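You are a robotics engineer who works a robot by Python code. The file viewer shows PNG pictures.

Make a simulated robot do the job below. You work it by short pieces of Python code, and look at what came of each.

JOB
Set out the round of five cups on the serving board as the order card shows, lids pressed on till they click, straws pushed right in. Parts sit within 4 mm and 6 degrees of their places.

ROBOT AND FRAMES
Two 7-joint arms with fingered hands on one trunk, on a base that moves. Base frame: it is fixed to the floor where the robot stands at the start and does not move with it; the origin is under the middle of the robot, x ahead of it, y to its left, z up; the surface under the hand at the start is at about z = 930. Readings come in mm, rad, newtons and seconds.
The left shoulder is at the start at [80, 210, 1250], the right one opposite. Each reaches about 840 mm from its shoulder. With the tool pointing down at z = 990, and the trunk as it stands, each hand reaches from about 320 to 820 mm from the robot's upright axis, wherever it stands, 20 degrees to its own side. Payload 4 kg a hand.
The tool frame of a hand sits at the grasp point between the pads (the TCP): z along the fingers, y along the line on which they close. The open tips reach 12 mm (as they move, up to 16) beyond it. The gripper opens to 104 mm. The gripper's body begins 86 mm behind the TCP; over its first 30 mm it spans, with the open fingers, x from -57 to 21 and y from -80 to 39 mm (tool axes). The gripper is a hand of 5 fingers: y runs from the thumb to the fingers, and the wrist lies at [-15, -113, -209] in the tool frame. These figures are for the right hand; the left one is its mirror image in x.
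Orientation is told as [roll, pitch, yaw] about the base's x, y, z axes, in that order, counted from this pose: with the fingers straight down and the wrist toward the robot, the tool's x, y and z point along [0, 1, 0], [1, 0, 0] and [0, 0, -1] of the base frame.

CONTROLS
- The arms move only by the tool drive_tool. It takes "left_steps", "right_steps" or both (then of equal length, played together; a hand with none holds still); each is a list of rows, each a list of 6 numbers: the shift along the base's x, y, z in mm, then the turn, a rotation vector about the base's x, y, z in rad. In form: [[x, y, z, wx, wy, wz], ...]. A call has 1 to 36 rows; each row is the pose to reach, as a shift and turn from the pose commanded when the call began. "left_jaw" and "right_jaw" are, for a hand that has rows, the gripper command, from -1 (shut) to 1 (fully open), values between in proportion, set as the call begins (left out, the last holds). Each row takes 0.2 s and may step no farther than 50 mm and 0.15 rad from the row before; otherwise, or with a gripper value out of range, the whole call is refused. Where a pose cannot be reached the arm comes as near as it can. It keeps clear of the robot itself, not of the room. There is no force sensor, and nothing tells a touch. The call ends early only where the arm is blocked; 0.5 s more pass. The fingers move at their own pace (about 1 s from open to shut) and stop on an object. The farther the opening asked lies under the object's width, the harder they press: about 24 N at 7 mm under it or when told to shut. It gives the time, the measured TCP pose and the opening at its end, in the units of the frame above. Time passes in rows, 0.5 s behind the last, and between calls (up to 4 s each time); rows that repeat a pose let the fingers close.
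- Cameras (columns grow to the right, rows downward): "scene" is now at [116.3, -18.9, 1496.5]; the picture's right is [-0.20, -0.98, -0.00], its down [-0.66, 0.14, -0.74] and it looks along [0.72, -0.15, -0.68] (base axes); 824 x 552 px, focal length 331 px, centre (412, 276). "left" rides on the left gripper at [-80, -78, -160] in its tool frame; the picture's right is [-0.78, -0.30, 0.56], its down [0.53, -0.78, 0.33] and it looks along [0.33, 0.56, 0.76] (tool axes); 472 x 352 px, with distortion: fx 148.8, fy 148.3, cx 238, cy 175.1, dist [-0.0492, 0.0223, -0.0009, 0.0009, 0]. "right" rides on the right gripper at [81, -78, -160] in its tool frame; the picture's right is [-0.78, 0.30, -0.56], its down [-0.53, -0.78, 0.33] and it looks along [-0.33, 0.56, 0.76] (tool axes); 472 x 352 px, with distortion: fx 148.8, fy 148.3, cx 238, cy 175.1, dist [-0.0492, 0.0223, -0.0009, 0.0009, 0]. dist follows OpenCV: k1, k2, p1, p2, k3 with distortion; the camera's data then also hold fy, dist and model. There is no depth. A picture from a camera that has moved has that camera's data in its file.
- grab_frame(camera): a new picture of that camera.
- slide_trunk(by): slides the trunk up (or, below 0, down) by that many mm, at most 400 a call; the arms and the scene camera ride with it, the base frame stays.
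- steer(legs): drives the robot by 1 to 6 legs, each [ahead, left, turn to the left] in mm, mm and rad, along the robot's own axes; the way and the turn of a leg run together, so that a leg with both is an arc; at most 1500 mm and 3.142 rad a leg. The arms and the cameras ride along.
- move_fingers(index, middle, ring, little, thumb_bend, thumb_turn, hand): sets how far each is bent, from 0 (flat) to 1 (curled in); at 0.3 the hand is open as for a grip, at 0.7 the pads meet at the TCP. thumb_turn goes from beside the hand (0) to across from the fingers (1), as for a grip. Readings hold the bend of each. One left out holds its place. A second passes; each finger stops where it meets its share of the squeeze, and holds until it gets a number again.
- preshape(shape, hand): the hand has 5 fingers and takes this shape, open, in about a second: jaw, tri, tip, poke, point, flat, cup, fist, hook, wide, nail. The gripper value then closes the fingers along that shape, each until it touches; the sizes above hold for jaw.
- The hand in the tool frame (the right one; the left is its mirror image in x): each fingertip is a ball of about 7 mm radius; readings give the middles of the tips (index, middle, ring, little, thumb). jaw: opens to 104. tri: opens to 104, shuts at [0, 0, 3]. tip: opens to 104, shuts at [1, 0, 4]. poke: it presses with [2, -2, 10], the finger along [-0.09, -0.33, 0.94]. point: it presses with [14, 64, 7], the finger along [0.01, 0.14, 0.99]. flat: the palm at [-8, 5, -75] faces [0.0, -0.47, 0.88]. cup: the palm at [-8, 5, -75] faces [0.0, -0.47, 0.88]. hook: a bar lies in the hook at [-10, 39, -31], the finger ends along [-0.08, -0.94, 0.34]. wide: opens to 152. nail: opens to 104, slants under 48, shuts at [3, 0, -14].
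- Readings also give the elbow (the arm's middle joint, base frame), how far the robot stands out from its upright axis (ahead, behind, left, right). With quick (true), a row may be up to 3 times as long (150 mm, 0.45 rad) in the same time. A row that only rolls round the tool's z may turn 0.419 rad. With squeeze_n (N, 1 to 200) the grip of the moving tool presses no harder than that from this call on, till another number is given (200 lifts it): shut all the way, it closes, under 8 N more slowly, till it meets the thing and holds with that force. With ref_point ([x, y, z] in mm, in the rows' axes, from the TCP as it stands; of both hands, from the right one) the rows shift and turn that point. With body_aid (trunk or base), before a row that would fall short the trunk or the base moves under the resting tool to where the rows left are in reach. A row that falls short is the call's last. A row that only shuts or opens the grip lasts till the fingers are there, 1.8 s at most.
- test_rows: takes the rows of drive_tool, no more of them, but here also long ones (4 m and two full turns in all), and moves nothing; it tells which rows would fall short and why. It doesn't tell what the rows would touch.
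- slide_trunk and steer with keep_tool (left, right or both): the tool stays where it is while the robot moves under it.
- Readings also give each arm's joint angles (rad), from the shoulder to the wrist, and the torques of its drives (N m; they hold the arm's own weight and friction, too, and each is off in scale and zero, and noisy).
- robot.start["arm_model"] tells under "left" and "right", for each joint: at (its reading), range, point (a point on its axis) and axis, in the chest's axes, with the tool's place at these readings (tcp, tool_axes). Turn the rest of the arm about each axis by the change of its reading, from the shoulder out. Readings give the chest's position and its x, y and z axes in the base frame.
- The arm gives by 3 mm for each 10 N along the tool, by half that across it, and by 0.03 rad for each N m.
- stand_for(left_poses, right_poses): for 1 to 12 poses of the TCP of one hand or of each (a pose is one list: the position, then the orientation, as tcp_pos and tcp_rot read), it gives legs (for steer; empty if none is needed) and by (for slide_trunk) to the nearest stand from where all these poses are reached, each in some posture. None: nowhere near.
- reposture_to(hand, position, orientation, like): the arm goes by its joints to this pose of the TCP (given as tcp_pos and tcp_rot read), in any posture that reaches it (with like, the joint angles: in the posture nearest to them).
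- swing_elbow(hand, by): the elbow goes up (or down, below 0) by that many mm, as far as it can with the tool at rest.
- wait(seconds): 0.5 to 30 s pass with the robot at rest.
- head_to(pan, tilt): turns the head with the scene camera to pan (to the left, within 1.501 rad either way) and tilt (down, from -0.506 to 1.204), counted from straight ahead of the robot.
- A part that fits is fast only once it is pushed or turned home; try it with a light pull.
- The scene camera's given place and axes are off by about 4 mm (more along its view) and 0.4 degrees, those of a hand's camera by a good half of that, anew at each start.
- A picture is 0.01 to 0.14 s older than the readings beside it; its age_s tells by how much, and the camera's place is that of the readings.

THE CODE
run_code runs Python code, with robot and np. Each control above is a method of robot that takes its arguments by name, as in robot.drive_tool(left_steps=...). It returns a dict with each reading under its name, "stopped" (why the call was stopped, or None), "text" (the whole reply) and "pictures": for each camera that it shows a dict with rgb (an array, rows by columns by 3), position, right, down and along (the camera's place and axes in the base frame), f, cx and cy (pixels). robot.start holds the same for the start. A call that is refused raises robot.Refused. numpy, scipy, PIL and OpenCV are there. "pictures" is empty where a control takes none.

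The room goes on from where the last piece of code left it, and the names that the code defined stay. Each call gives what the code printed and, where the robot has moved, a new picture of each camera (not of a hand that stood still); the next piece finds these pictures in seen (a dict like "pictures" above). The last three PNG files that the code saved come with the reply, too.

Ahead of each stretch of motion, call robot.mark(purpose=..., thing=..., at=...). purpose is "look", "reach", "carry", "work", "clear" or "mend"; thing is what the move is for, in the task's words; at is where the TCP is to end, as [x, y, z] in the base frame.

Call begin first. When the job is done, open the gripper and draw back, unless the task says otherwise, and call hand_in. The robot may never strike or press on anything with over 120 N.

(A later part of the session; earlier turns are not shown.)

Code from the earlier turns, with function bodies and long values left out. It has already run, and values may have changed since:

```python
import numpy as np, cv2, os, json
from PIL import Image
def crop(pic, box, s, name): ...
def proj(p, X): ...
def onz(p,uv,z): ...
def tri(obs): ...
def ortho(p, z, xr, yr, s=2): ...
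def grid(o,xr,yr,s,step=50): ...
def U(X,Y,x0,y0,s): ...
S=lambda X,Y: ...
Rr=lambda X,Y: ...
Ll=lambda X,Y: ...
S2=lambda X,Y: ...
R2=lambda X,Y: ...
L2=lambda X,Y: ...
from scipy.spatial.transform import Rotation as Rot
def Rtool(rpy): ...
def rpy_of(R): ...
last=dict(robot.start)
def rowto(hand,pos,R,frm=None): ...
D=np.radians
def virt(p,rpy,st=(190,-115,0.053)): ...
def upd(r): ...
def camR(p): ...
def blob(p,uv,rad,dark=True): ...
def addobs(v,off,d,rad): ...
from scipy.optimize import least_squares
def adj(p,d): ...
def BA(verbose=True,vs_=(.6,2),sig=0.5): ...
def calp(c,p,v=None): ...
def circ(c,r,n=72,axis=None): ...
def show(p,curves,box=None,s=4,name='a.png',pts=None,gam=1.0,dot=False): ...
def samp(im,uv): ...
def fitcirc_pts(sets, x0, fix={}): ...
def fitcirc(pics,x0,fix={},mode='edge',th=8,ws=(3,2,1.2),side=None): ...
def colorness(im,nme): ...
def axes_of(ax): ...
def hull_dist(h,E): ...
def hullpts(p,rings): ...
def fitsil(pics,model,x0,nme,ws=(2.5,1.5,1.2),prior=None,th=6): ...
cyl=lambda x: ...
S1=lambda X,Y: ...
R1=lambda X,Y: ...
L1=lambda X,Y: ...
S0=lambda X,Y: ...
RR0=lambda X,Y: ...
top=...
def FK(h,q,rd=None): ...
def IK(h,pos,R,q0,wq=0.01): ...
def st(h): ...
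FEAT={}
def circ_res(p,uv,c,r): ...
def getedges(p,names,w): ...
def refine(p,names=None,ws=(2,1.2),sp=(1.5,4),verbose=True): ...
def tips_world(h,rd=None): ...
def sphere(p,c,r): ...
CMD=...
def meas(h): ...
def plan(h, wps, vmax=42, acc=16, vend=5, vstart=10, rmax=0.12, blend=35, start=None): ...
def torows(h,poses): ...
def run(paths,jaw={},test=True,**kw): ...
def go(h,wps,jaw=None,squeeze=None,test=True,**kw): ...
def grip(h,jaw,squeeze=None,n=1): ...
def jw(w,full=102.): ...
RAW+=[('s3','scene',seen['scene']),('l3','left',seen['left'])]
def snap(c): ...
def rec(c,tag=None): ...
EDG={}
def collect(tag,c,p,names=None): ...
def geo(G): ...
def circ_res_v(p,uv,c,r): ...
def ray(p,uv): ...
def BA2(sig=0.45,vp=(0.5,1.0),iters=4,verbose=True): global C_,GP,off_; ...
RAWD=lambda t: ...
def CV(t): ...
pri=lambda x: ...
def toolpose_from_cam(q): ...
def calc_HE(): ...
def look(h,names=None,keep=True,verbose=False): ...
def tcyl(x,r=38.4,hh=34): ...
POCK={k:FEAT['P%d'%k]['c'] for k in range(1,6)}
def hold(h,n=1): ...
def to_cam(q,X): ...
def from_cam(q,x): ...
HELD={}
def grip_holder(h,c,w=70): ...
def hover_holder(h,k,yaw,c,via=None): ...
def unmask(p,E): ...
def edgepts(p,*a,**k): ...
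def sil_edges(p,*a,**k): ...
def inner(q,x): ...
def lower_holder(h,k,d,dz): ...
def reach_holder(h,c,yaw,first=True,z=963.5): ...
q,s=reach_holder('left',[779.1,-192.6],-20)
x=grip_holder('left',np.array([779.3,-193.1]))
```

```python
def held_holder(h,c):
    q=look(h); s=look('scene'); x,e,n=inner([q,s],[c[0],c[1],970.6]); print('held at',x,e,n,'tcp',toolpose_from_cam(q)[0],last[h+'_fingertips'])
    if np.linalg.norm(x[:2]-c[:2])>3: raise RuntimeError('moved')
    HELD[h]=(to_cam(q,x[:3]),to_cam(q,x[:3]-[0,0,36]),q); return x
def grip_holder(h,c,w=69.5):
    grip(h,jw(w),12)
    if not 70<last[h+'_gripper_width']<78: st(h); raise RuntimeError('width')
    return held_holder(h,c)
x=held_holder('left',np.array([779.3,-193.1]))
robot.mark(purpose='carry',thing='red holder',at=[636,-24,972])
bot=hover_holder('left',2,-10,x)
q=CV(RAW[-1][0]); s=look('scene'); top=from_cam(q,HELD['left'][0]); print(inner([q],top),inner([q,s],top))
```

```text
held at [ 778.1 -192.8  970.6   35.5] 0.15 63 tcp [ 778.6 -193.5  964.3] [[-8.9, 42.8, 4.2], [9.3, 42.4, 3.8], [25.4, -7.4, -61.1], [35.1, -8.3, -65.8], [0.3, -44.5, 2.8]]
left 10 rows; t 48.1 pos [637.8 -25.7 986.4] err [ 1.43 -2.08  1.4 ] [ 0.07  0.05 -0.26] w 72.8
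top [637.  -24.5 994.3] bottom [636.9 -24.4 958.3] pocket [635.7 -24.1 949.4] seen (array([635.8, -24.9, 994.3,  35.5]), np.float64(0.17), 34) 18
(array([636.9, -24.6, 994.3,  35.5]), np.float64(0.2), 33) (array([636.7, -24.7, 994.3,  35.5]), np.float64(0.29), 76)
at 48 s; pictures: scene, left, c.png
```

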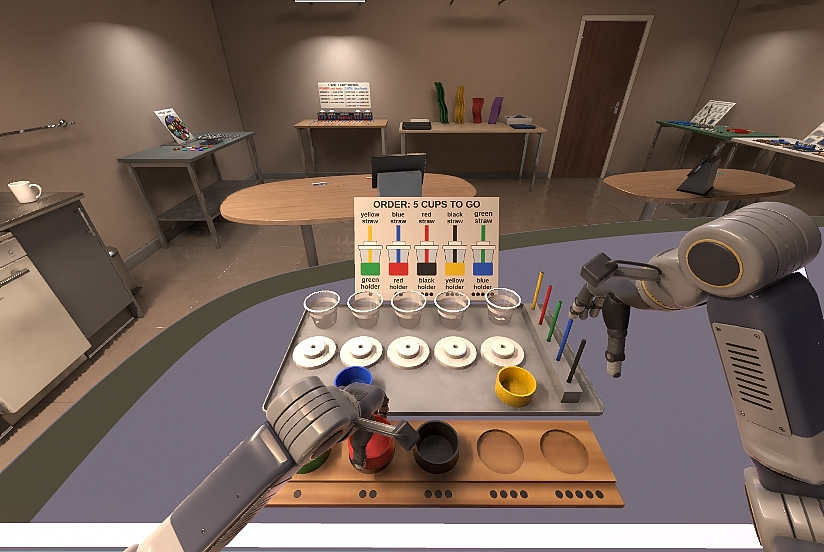

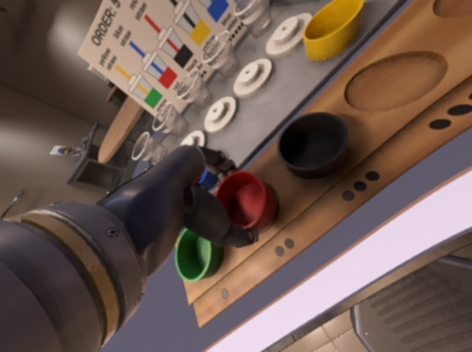

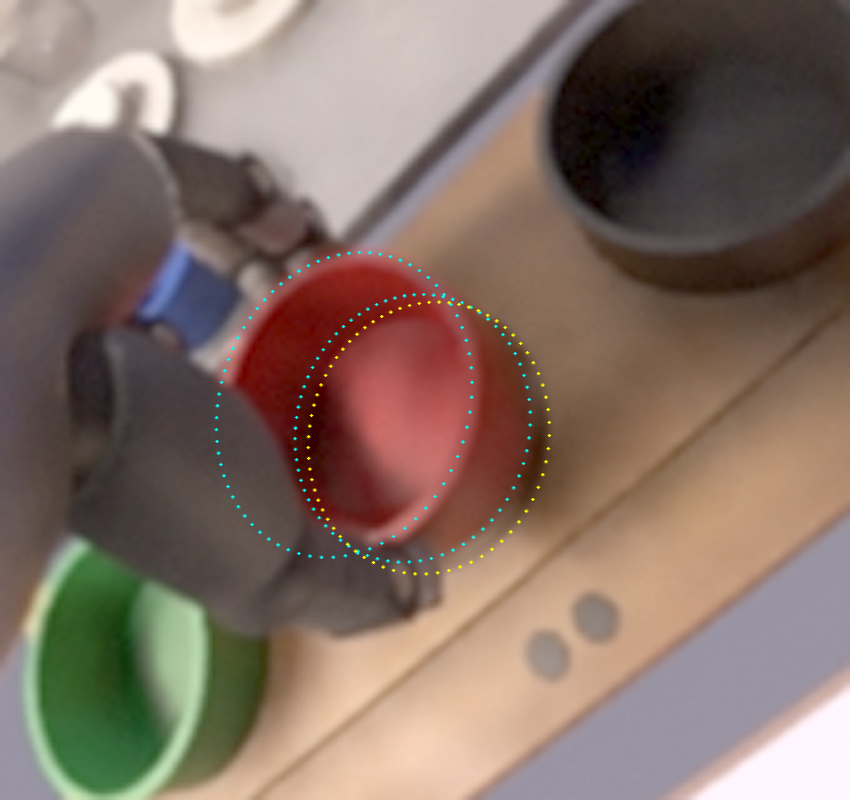

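```python
def curve_res(p,P,E):
    uv=proj(p,P); t=np.roll(uv,-1,0)-uv; L2=(t*t).sum(1)
    d=E[:,None]-uv[None]; u=np.clip((d*t[None]).sum(-1)/L2[None],0,1); r=d-u[...,None]*t[None]
    dist=np.linalg.norm(r,axis=-1); j=dist.argmin(1); i=np.arange(len(E))
    return (d[i,j,0]*t[j,1]-d[i,j,1]*t[j,0])/np.sqrt(L2[j])
def axv(x): ax=np.array([x[3]*1e-2,x[4]*1e-2,1]); return ax/np.linalg.norm(ax)
def fit_holder(pics,x0,nme,pw=(.03,.03,.1,.03,.03)):
    x=np.array(x0,float)
    for w in (2.5,1.5,1.0):
        Es=[sil_edges(p,tcyl(x,hh=36),nme,w,6) for p in pics]
        Ei=[edgepts(p,circ(x[:3],35.5,axis=axv(x)),w,'edge' if w<2 else 'dark_in',6) for p in pics]
        def f(x):
            m=tcyl(x,38.5,36); c=circ(x[:3],35.5,axis=axv(x))
            return np.concatenate([hull_dist(hullpts(p,m),E) for p,E in zip(pics,Es) if len(E)]+[curve_res(p,c,E) for p,E in zip(pics,Ei) if len(E)]+[(x-x0)*pw])
        r=least_squares(f,x,loss='cauchy',f_scale=0.3); x=r.x
    print('holder',x,'bottom',x[:3]-36*axv(x),round(np.median(np.abs(r.fun)),2),len(r.fun)); return x
q=refine(calp('left',RAW[-2][2]),verbose=False)
x=fit_holder([q,s],np.array([*top,0,0]),'red')
def show2(q,s,curves,c,name='a.png',hw=45,gam=0.6):
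    h=q['cam']; u=proj(q,c)[0]
    a=show(q,curves,(u[0]-65,u[1]-65,u[0]+65,u[1]+65),5,None,dot=True,gam=gam)
    u=proj(s,c)[0]; b=show(s,curves,(u[0]-hw,u[1]-hw,u[0]+hw,u[1]+hw),650/(2*hw),None,dot=True,gam=gam)
    n=min(a.shape[0],b.shape[0]); Image.fromarray(np.hstack([a[:n],b[:n]])).save(name)
show2(q,s,tcyl(x,hh=36)+[(circ(POCK[2],40),(255,255,0))],x[:3]-[0,0,15])
```

```text
holder [635.9 -25.2 995.5  -1.3  -2.9] bottom [636.4 -24.1 959.5] 0.2 212
at 48 s; pictures: a.png
```

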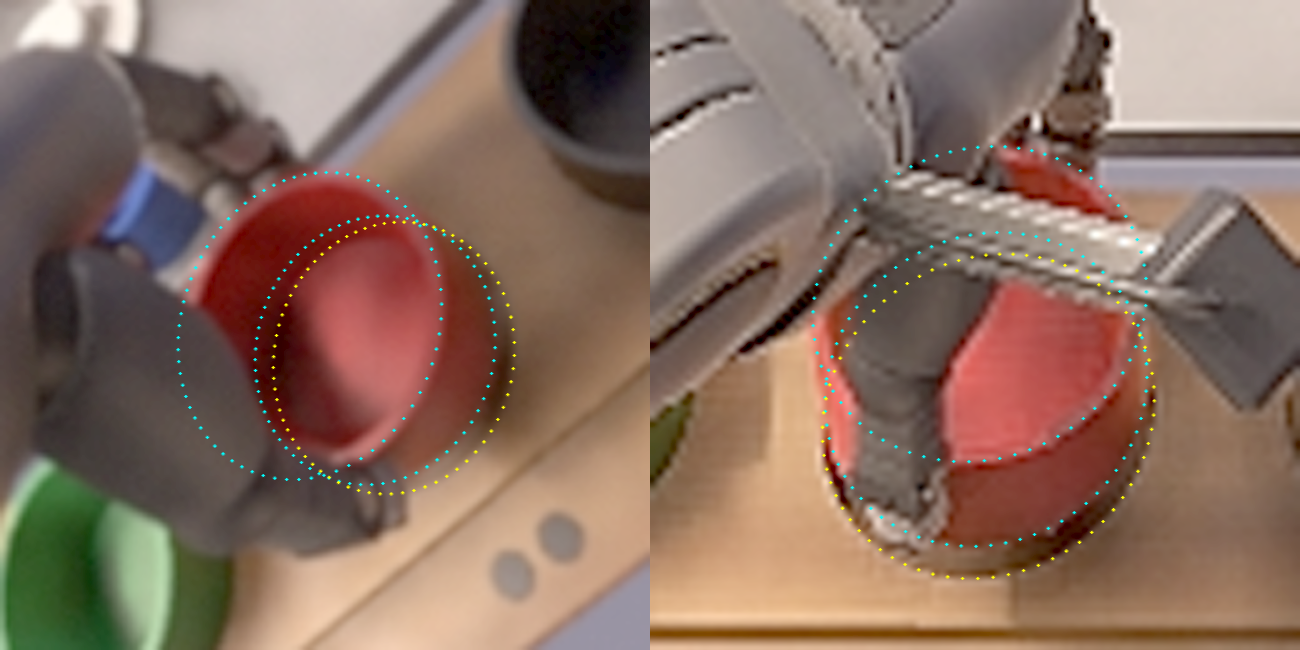

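```python
lower_holder('left',2,[-0.2,-0.3],-15.5)
q=CV('s13'); C5=FEAT['C5']['c']
def rings(c,prof): return [circ([c[0],c[1],z],r) for z,r in prof]
prof=[(1006,46),(935,27)]
u=proj(q,C5-[0,0,30])[0]; a=show(q,rings(C5,prof),(u[0]-40,u[1]-40,u[0]+40,u[1]+40),8,None,dot=True)
q=CV('l2'); u=proj(q,C5-[0,0,30])[0]; b=show(q,rings(C5,prof),(u[0]-40,u[1]-40,u[0]+40,u[1]+40),8,None,dot=True)
Image.fromarray(np.hstack([a,b])).save('b.png')
q=CV('l22'); C2=FEAT['C2']['c']; u=proj(q,C2-[0,0,30])[0]; show(q,rings(C2,prof)+rings(FEAT['C1']['c'],prof),(170,0,350,150),7,'c.png',dot=True);
```

```text
left 3 rows; t 49.2 pos [636.6 -24.5 972.4] err [ 0.43 -0.58  2.9 ] [ 0.16 -0.09 -0.2 ] w 72.7
top by hand [636.5 -24.1 978.6] pocket [635.7 -24.1 949.4] seen (array([635.7, -24.4, 978.7,  35.5]), np.float64(0.17), 68)
at 49 s; pictures: scene, left, a.png, b.png, c.png
```

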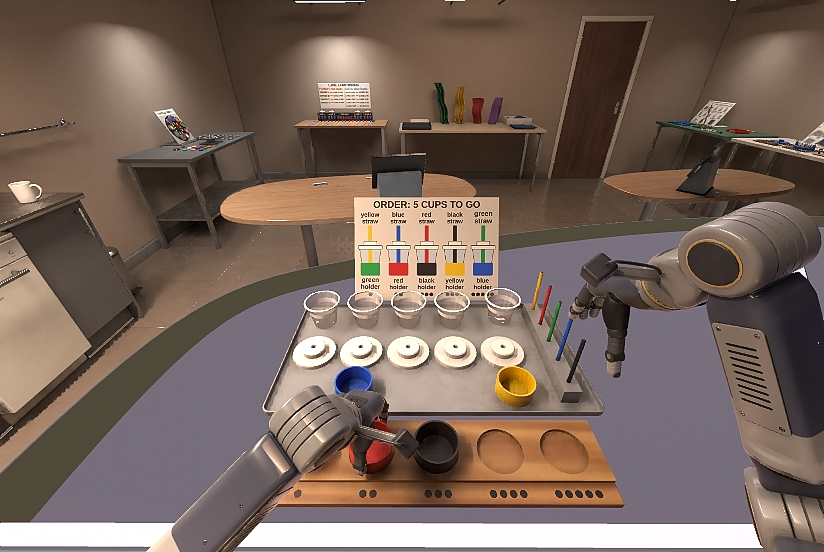

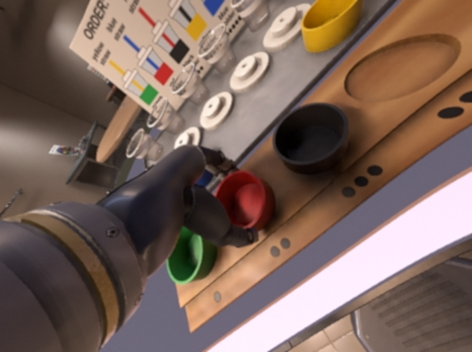

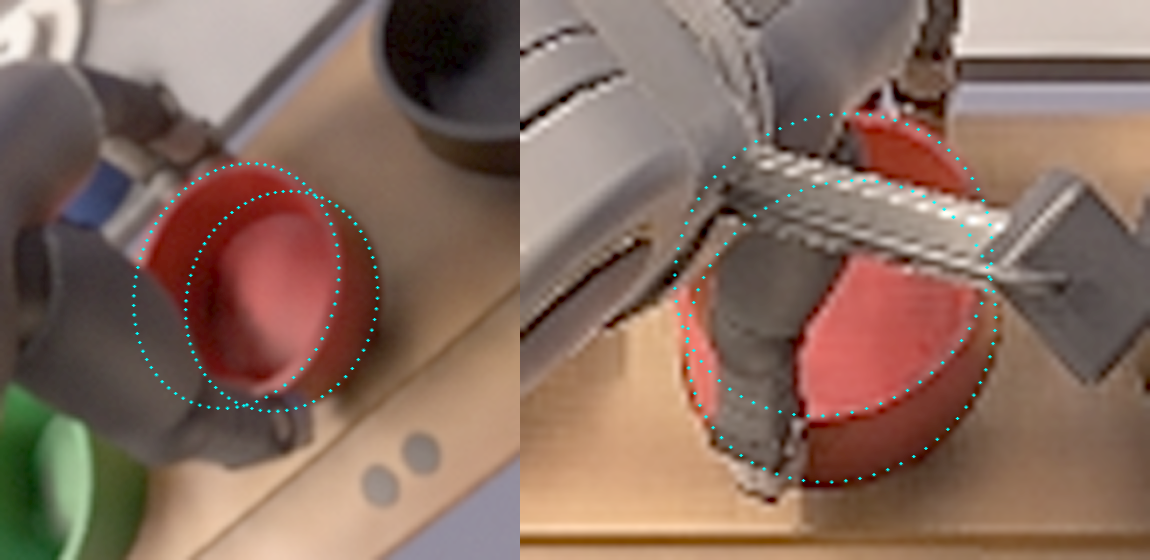

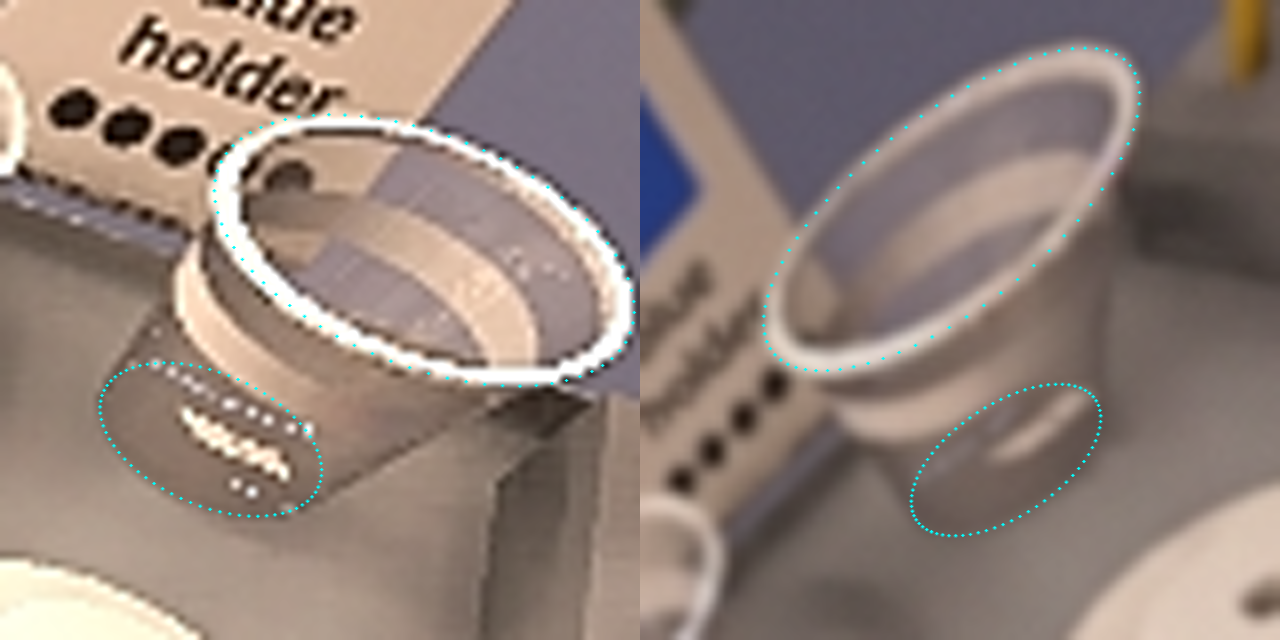

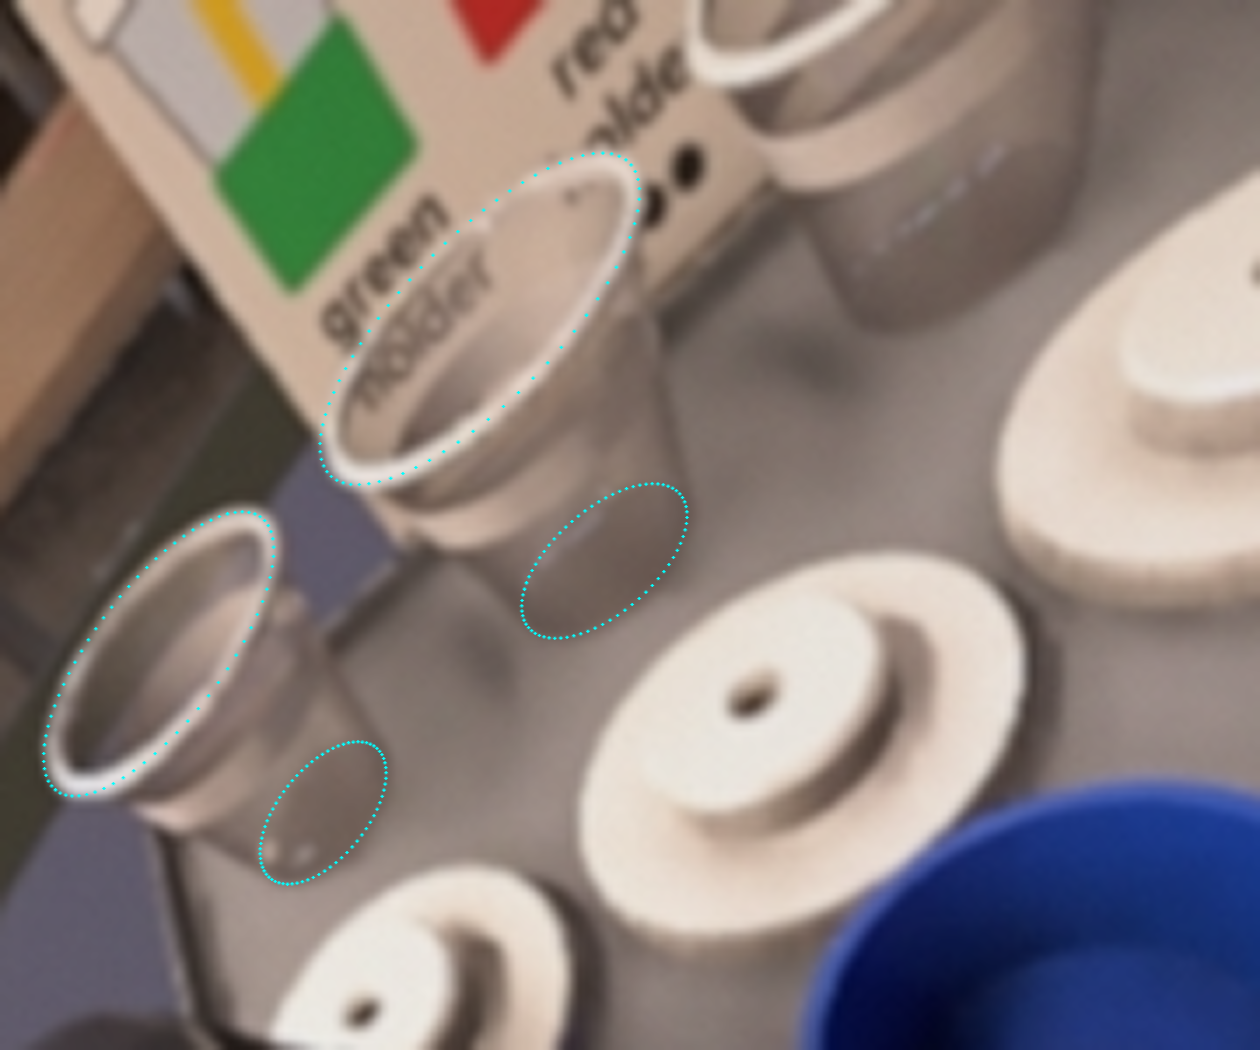

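```python
def Rlean(h,yaw,th,ps=0):
    sg=-1 if h=='left' else 1
    return Rtool(D([sg*th,-ps,yaw]))
def best_yaw(h,c,th,ps):
    sh=FK(h,last[h+'_joint angles'])[2][1]; best=None
    for yaw in range(-80,81):
        R=Rlean(h,yaw,th,ps); p=c-R@np.array([0,0,-8.]); w=p+R@np.array([15 if h=='left' else -15,-113,-209.])
        d=np.linalg.norm(w-sh)
        if best is None or d<best[0]: best=(d,yaw,p,w)
    return best
for h,k,th,ps in [('left',1,20,5),('left',2,22,5),('left',3,28,7),('right',4,22,6),('right',5,22,6)]:
    d,yaw,p,w=best_yaw(h,FEAT['C%d'%k]['c'],th,ps); R=Rlean(h,yaw,th,ps)
    qq,e=IK(h,p,R,np.array(last[h+'_joint angles']))
    with np.printoptions(precision=2): print(h,k,round(d),yaw,p,w,qq,round(e,1),FK(h,qq)[2][3],R[:,2])
    print(robot.test_rows(**{h+'_steps':[rowto(h,p+[0,0,60],R,CMD[h]),rowto(h,p,R,CMD[h])]})['text'])
```

```text
left 1 585 37 [990.23 154.9  998.58] [ 835.51  145.47 1179.26] [ 0.15  1.33 -0.83  0.34  0.5  -0.81  0.92] 0.0 [ 535.83  173.37 1167.04] [ 0.27 -0.22 -0.94]
every row is in reach
left fingertips at the last pose, as now bent (base frame): [[1030.0, 173.0, 1002.0], [1021.0, 187.0, 996.0], [955.0, 185.0, 1049.0], [946.0, 194.0, 1051.0], [956.0, 128.0, 992.0]]
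left 2 588 30 [995.88  42.53 998.68] [ 838.09   57.9  1176.27] [-0.01  1.35 -0.84  0.29  0.52 -0.77  0.95] 0.0 [ 544.8   126.4  1170.38] [ 0.26 -0.28 -0.92]
every row is in reach
left fingertips at the last pose, as now bent (base frame): [[1038.0, 56.0, 1002.0], [1030.0, 70.0, 995.0], [963.0, 78.0, 1048.0], [956.0, 88.0, 1049.0], [959.0, 20.0, 992.0]]
left 3 598 26 [1001.72  -69.92  999.05] [ 832.66  -28.48 1161.45] [-0.23  1.39 -0.87  0.11  0.55 -0.59  1.03] 0.1 [ 546.58   63.68 1182.77] [ 0.3  -0.37 -0.88]
every row is in reach
left fingertips at the last pose, as now bent (base frame): [[1044.0, -60.0, 1005.0], [1038.0, -45.0, 997.0], [969.0, -28.0, 1043.0], [962.0, -17.0, 1043.0], [963.0, -90.0, 991.0]]
right 4 588 -23 [1006.52 -176.35  998.69] [ 848.94 -209.62 1174.01] [-0.03  1.33 -0.79  0.3   0.47 -0.76  0.94] 0.0 [ 564.99 -309.53 1166.22] [ 0.24  0.31 -0.92]
every row is in reach
right fingertips at the last pose, as now bent (base frame): [[1061.0, -191.0, 1004.0], [1057.0, -206.0, 997.0], [1050.0, -222.0, 994.0], [1039.0, -240.0, 1006.0], [952.0, -151.0, 991.0]]
right 5 593 -34 [1026.12 -309.87  998.69] [ 865.09 -312.47 1174.01] [ 0.11  1.37 -0.8   0.2   0.49 -0.72  0.93] 0.1 [ 566.41 -350.71 1177.7 ] [ 0.29  0.26 -0.92]
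every row is in reach
right fingertips at the last pose, as now bent (base frame): [[1077.0, -335.0, 1004.0], [1070.0, -348.0, 997.0], [1060.0, -363.0, 994.0], [1046.0, -379.0, 1006.0], [977.0, -275.0, 991.0]]
at 49 s; pictures: scene
```

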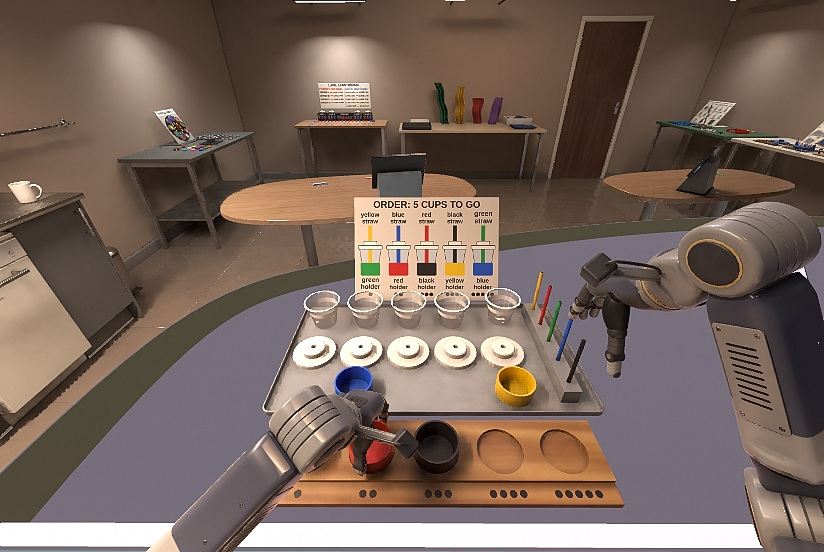

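```python
del FEAT['P2']
def cup_pose(h,k,yaw,th,ps,zt=-8.):
    R=Rlean(h,yaw,th,ps); return FEAT['C%d'%k]['c']-R@np.array([0,0,zt]),R
pg,Rg=cup_pose('left',1,37,21,5)
robot.mark(purpose='reach',thing='cup 1',at=[float(v) for v in pg])
p=CMD['left'][0]
path=hold('left')+plan('left',[([p[0],p[1],1025],None),(pg+[-15,-5,62],Rg),(pg+[0,0,28],None,15)],blend=30)
run({'left':path},{'left':1}); st('left')
q=look('left'); s=look('scene'); tp,Rt=toolpose_from_cam(q); print(tp,len(q['E']),np.degrees(Rot.from_matrix(Rt@Rg.T).as_rotvec()))
print('red',inner([s],[*POCK[2][:2],978.7]))
T=tips_world('left')
show2(q,s,[sphere(q,t,7) for t in T]+[circ(FEAT['C1']['c'],46)],FEAT['C1']['c'])
```

```text
left 16 rows; t 53.9 pos [ 989.8  155.8 1027.2] err [-0.5   1.    0.58] [-0.02  0.08 -0.33] w 103.6
left t 53.9 pos [989.8, 155.8, 1027.2] rot [-20.97  -4.93  36.67] w 103.6 elbow [530.8, 174.5, 1158.5] chest z 1252.0
   tips [[-8.9, 59.1, 2.8], [9.4, 58.4, 4.5], [24.7, -7.1, -55.8], [36.4, -8.4, -62.3], [-0.5, -58.5, 1.9]] bend [0.3, 0.3, 0.95, 0.96, 0.3, 0.97]
   q [0.173, 1.309, -0.625, 0.464, 0.351, -0.915, 0.871] tau [-1.47, 14.86, 2.73, 3.84, -0.36, 0.6, 0.11]
[ 990.1  156.8 1028.9] 4 [-1.3  0.3 -0.8]
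red (array([635.9, -24.2, 978.7,  35.5]), np.float64(0.1), 68)
at 54 s; pictures: scene, left, a.png
```

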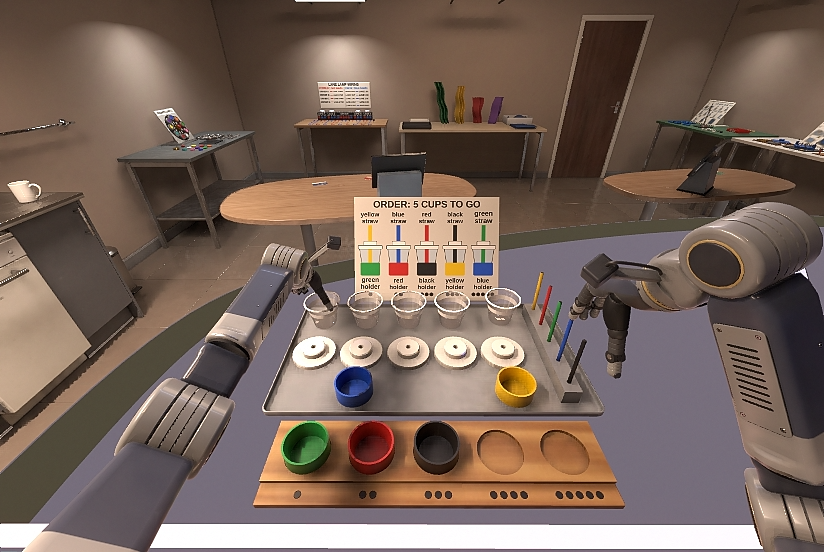

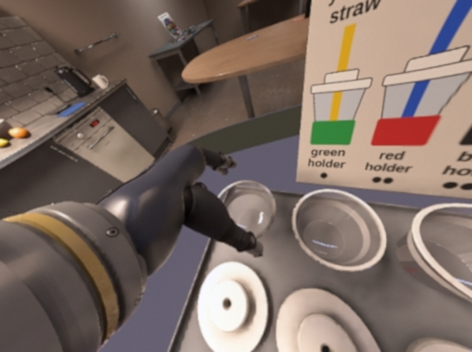

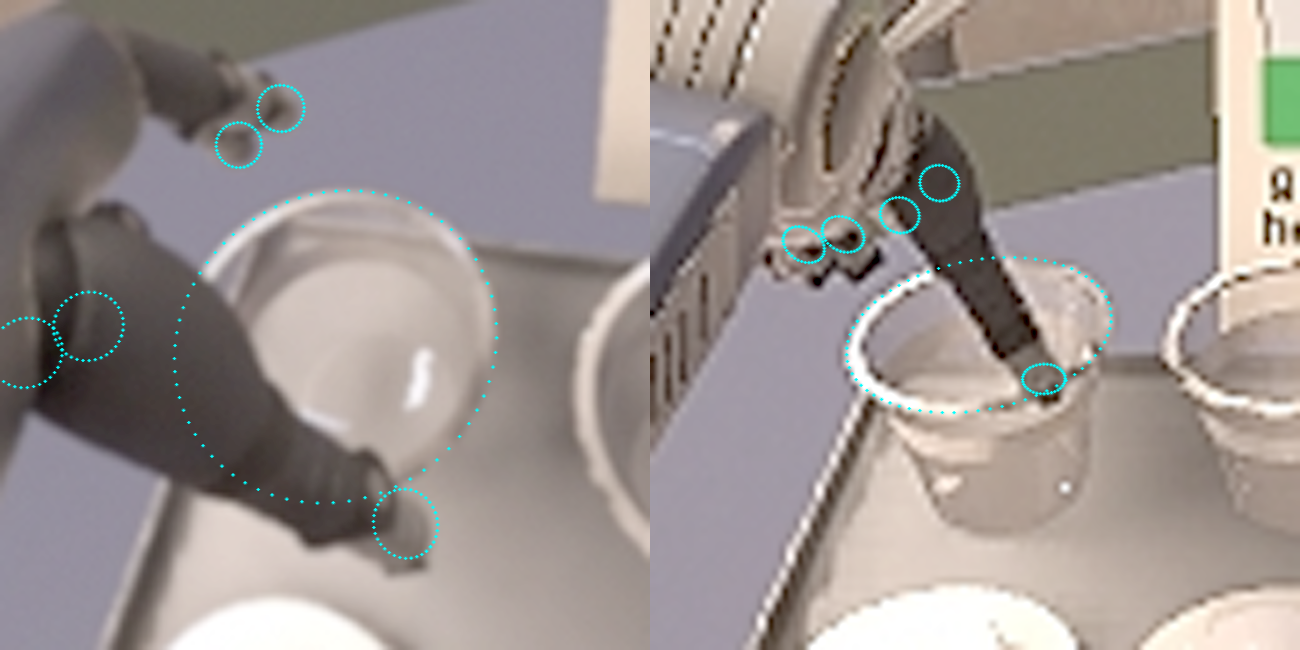

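```python
EDG.pop(q['tag'],None)
def look(h,names=None,keep=True,verbose=False):
    p=rec(h); tag=RAW[-1][0]; q0=calp(h,p)
    try: q=refine(q0,names,sp=(0.6,1.3),verbose=verbose)
    except Exception as e: q=dict(q0); q['E']={}
    d=q['position']-q0['position']; a=Rot.from_matrix(camR(q)@camR(q0).T).as_rotvec()
    if len(q['E'])<4 or np.linalg.norm(d)>2.5 or np.linalg.norm(a)>0.007:
        print('  (unrefined',h,len(q['E']),d,a*1e3,')'); q=dict(q0); q['E']={}
    elif keep: EDG[tag]=(h,p,q['E'])
    q['tag']=tag
    return q
def fit_rim(pics,x0,r=43.5,pw=(.03,.03,.05,.03,.03),ws=(3,2,1.2),mode='ridge',th=8):
    x0=np.array(x0,float); x=x0.copy()
    for w in ws:
        Ei=[edgepts(p,circ(x[:3],r,axis=axv(x)),w,mode,th) for p in pics]
        def f(x):
            c=circ(x[:3],r,axis=axv(x))
            return np.concatenate([curve_res(p,c,E) for p,E in zip(pics,Ei) if len(E)]+[(x-x0)*pw])
        s_=least_squares(f,x,loss='cauchy',f_scale=0.3); x=s_.x
    print('rim',x,round(np.median(np.abs(s_.fun)),2),[len(E) for E in Ei]); return x
def cupcurves(x): return [circ(x[:3],46,axis=axv(x)),circ(x[:3]-71.5*axv(x),27.5,axis=axv(x))]
C1=FEAT.pop('C1')['c']
go('left',[(pg+[0.3,-0.8,-0.5],None)],vmax=14)
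q=look('left'); s=look('scene'); x=fit_rim([q,s],[*C1,0,0])
grip('left',jw(82),8); st('left')
q=look('left'); s=look('scene'); x=fit_rim([q,s],[*C1,0,0]); T=tips_world('left')
show2(q,s,[sphere(q,t,7) for t in T]+cupcurves(x),C1)
```

```text
left 3 rows; t 54.8 pos [989.7 153.5 998.6] err [-0.9  -0.5   0.48] [ 0.01  0.03 -0.21] w 103.6
  (unrefined left 2 [-1.5  4.   2. ] [-8.9 -1.9 -4.7] )
rim [ 988.9  156.6 1005.9    0.     0. ] 0.14 [11, 50]
left 1 rows; t 56.8 pos [989.8 153.2 999.1] err [-0.8  -0.8   0.98] [ 0.01  0.03 -0.21] w 82.0
left t 56.8 pos [989.8, 153.2, 999.1] rot [-20.97  -4.98  36.78] w 82.0 elbow [530.5, 169.0, 1146.0] chest z 1252.0
   tips [[-9.7, 49.5, 4.1], [8.3, 49.0, 4.0], [24.9, -6.0, -62.6], [36.2, -6.8, -66.7], [0.5, -49.4, 3.0]] bend [0.37, 0.38, 0.99, 1.0, 0.39, 0.98]
   q [0.159, 1.276, -0.627, 0.424, 0.335, -0.846, 0.881] tau [-1.21, 14.66, 2.68, 4.06, -0.28, 0.6, 0.05]
  (unrefined left 3 [-0.2  6.7  2.4] [-21.5   4.4 -10.7] )
rim [ 990.6  157.  1002.3    0.     0. ] 0.23 [26, 44]
at 57 s; pictures: scene, left, a.png
```

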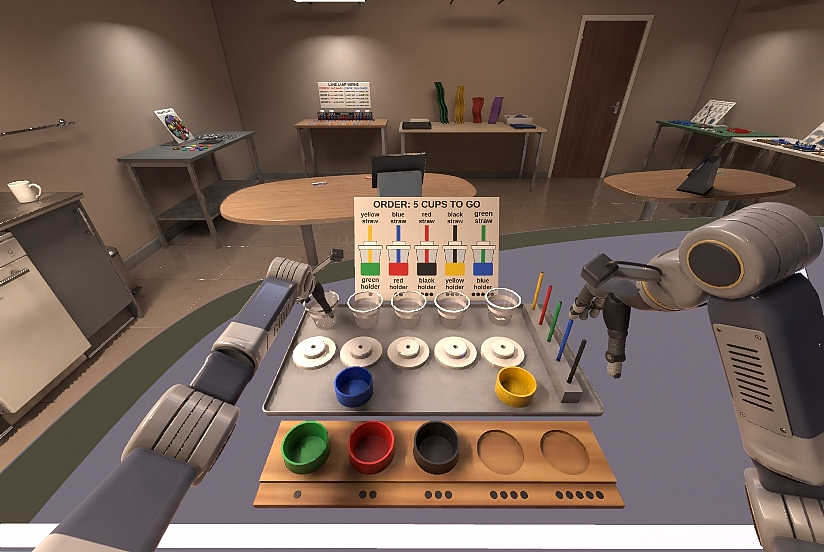

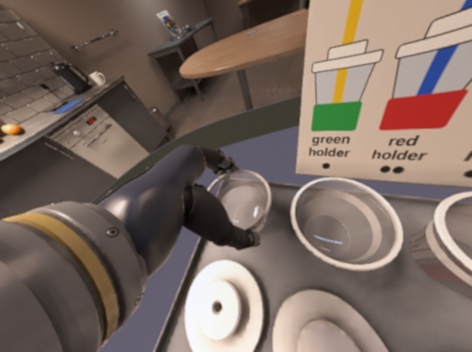

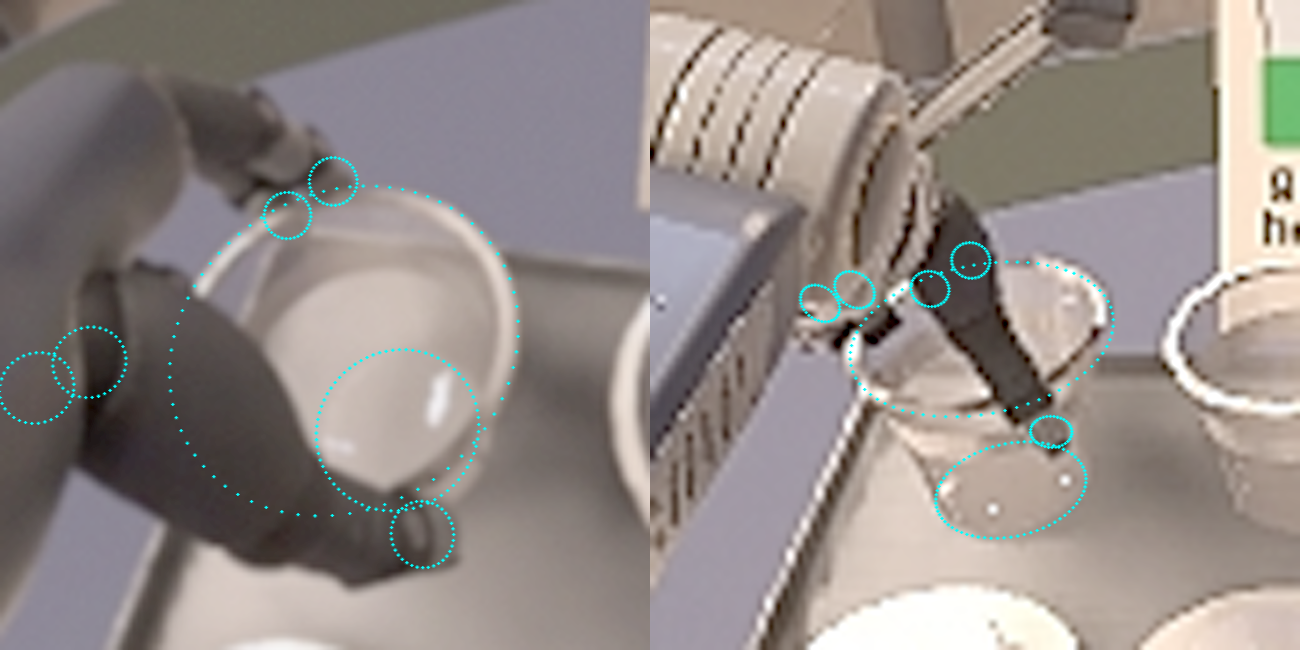

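```python
def circ(c,r,n=72,axis=None):
    a=np.linspace(0,2*np.pi,n,endpoint=False)
    if axis is None: u,v=np.array([1.,0,0]),np.array([0,1.,0])
    else:
        ax=np.array(axis,float); ax/=np.linalg.norm(ax); u=np.cross([0,1,0] if abs(ax[1])<0.95 else [1,0,0],ax); u/=np.linalg.norm(u); v=np.cross(ax,u)
    return np.array(c,float)+r*np.cos(a)[:,None]*u+r*np.sin(a)[:,None]*v
qa,sa=q,s
grip('left',jw(76),8); st('left')
q=look('left'); s=look('scene'); T=tips_world('left')
x=np.array([*C1,0,0])
show2(q,s,[sphere(q,t,7) for t in T]+cupcurves(x),C1); show2(qa,sa,cupcurves(x),C1,'b.png')
show(q,[circ(F['c'],F['r']) for F in FEAT.values()],None,2.5,'c.png',dot=True);
```

```text
left 1 rows; t 57.5 pos [990.3 153.5 999.3] err [-0.3  -0.5   1.18] [ 0.01  0.03 -0.21] w 80.0
left t 57.5 pos [990.3, 153.5, 999.3] rot [-20.97  -4.98  36.78] w 80.0 elbow [530.5, 169.0, 1146.0] chest z 1252.0
   tips [[-9.7, 49.5, 4.1], [7.9, 46.2, 3.3], [25.2, -6.7, -62.6], [36.2, -6.8, -66.7], [0.3, -45.9, 3.4]] bend [0.38, 0.4, 1.0, 1.0, 0.39, 0.98]
   q [0.157, 1.274, -0.627, 0.424, 0.333, -0.848, 0.883] tau [-1.45, 14.9, 2.82, 4.05, -0.27, 0.55, 0.05]
  (unrefined left 3 [-1.   0.6  2.3] [ 1.1  0.9 -2.9] )
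Traceback (most recent call last):
  File "code42", line 13, in <module>
    show(q,[circ(F['c'],F['r']) for F in FEAT.values()],None,2.5,'c.png',dot=True);
    ~~~~^^^^^^^^^^^^^^^^^^^^^^^^^^^^^^^^^^^^^^^^^^^^^^^^^^^^^^^^^^^^^^^^^^^^^^^^^^
  File "code12", line 24, in show
    for u in uv: cv2.circle(o,(int(u[0]*16),int(u[1]*16)),16 if len(uv)>1 else 32,col,-1,cv2.LINE_AA,4)
                 ~~~~~~~~~~^^^^^^^^^^^^^^^^^^^^^^^^^^^^^^^^^^^^^^^^^^^^^^^^^^^^^^^^^^^^^^^^^^^^^^^^^^^^
cv2.error: OpenCV(4.12.0) :-1: error: (-5:Bad argument) in function 'circle'
> Overload resolution failed:
>  - Can't parse 'center'. Sequence item with index 0 has a wrong type
>  - Can't parse 'center'. Sequence item with index 0 has a wrong type
at 58 s; pictures: scene, a.png, b.png
```

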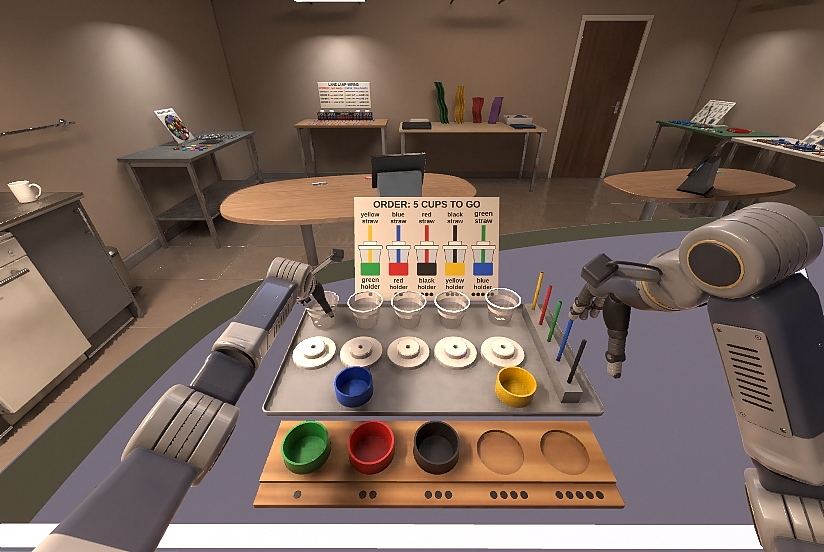

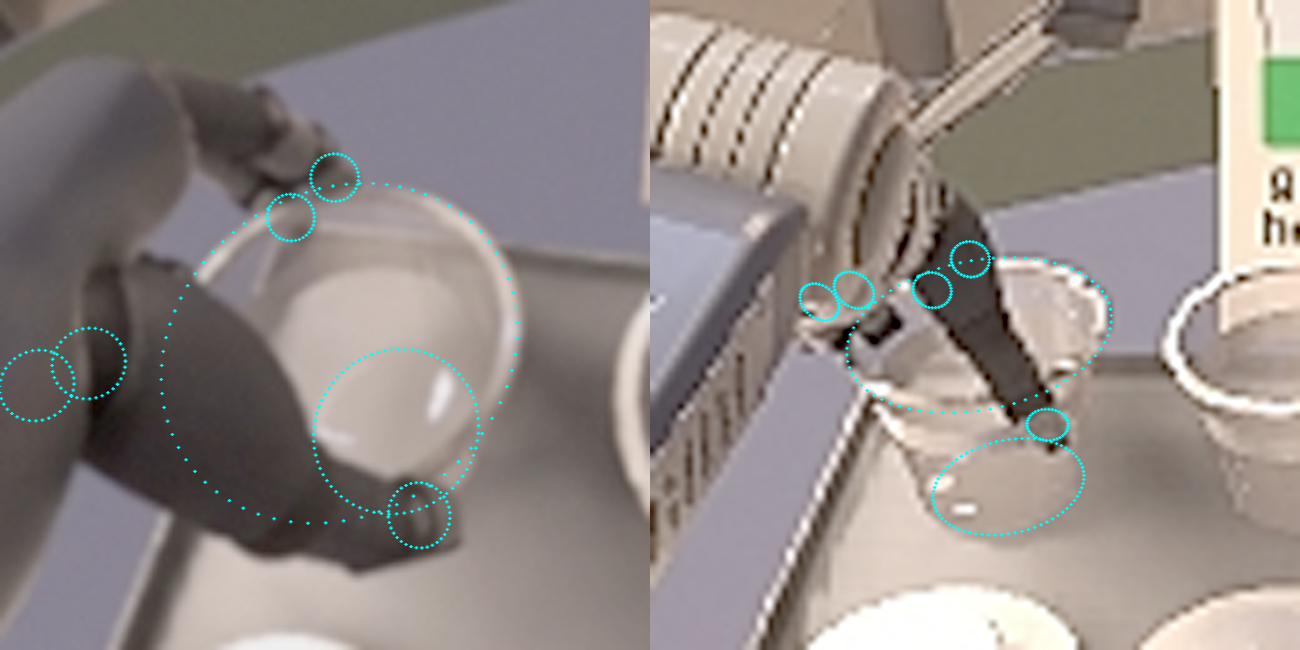

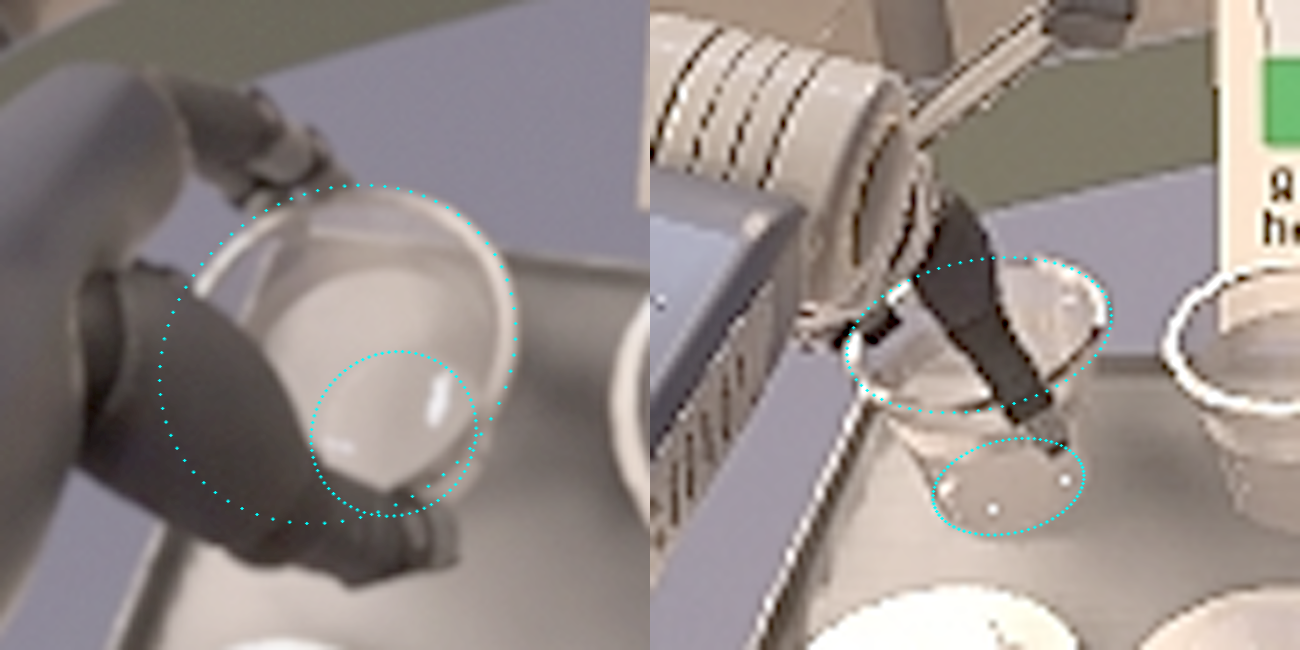

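```python
_show=show
def show(p,curves,*a,**k):
    cs=[]
    for cv in curves:
        P=cv[0] if isinstance(cv,tuple) else cv; d=P-p['position']
        if ((d@p['along'])/np.linalg.norm(d,axis=1)).min()>0.25: cs.append(cv)
    return _show(p,cs,*a,**k)
robot.mark(purpose='carry',thing='cup 1',at=[631,86,1010])
go('left',[(CMD['left'][0]+[-6,0,42],None)],vmax=25); st('left')
q=look('left'); s=look('scene'); T=tips_world('left')
x=fit_rim([q,s],[*(C1+[-6,0,42]),0,0])
show2(q,s,[sphere(q,t,7) for t in T]+cupcurves(x),x[:3]-[0,0,15])
show(q,[circ(F['c'],F['r']) for F in FEAT.values()],None,2.5,'c.png',dot=True);
```

```text
left 3 rows; t 58.6 pos [ 984.7  153.  1042.4] err [ 0.1  -1.    2.28] [ 0.   -0.05 -0.28] w 76.7
left t 58.6 pos [984.7, 153.0, 1042.4] rot [-21.03  -5.04  36.73] w 76.7 elbow [533.5, 181.9, 1157.3] chest z 1251.9
   tips [[-9.3, 48.8, 4.7], [9.2, 44.6, 4.4], [24.6, -4.6, -64.5], [37.5, -6.2, -69.4], [-0.4, -45.8, 3.0]] bend [0.38, 0.41, 1.0, 1.0, 0.41, 0.99]
   q [0.194, 1.312, -0.656, 0.525, 0.37, -0.963, 0.89] tau [-1.46, 14.51, 3.48, 3.87, -0.32, 0.58, 0.08]
  (unrefined left 2 [-0.9  1.8  0.6] [-1.  -0.1  2.2] )
rim [ 983.1  157.  1051.1    8.     1.2] 0.19 [27, 55]
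at 59 s; pictures: scene, left, a.png, c.png
```

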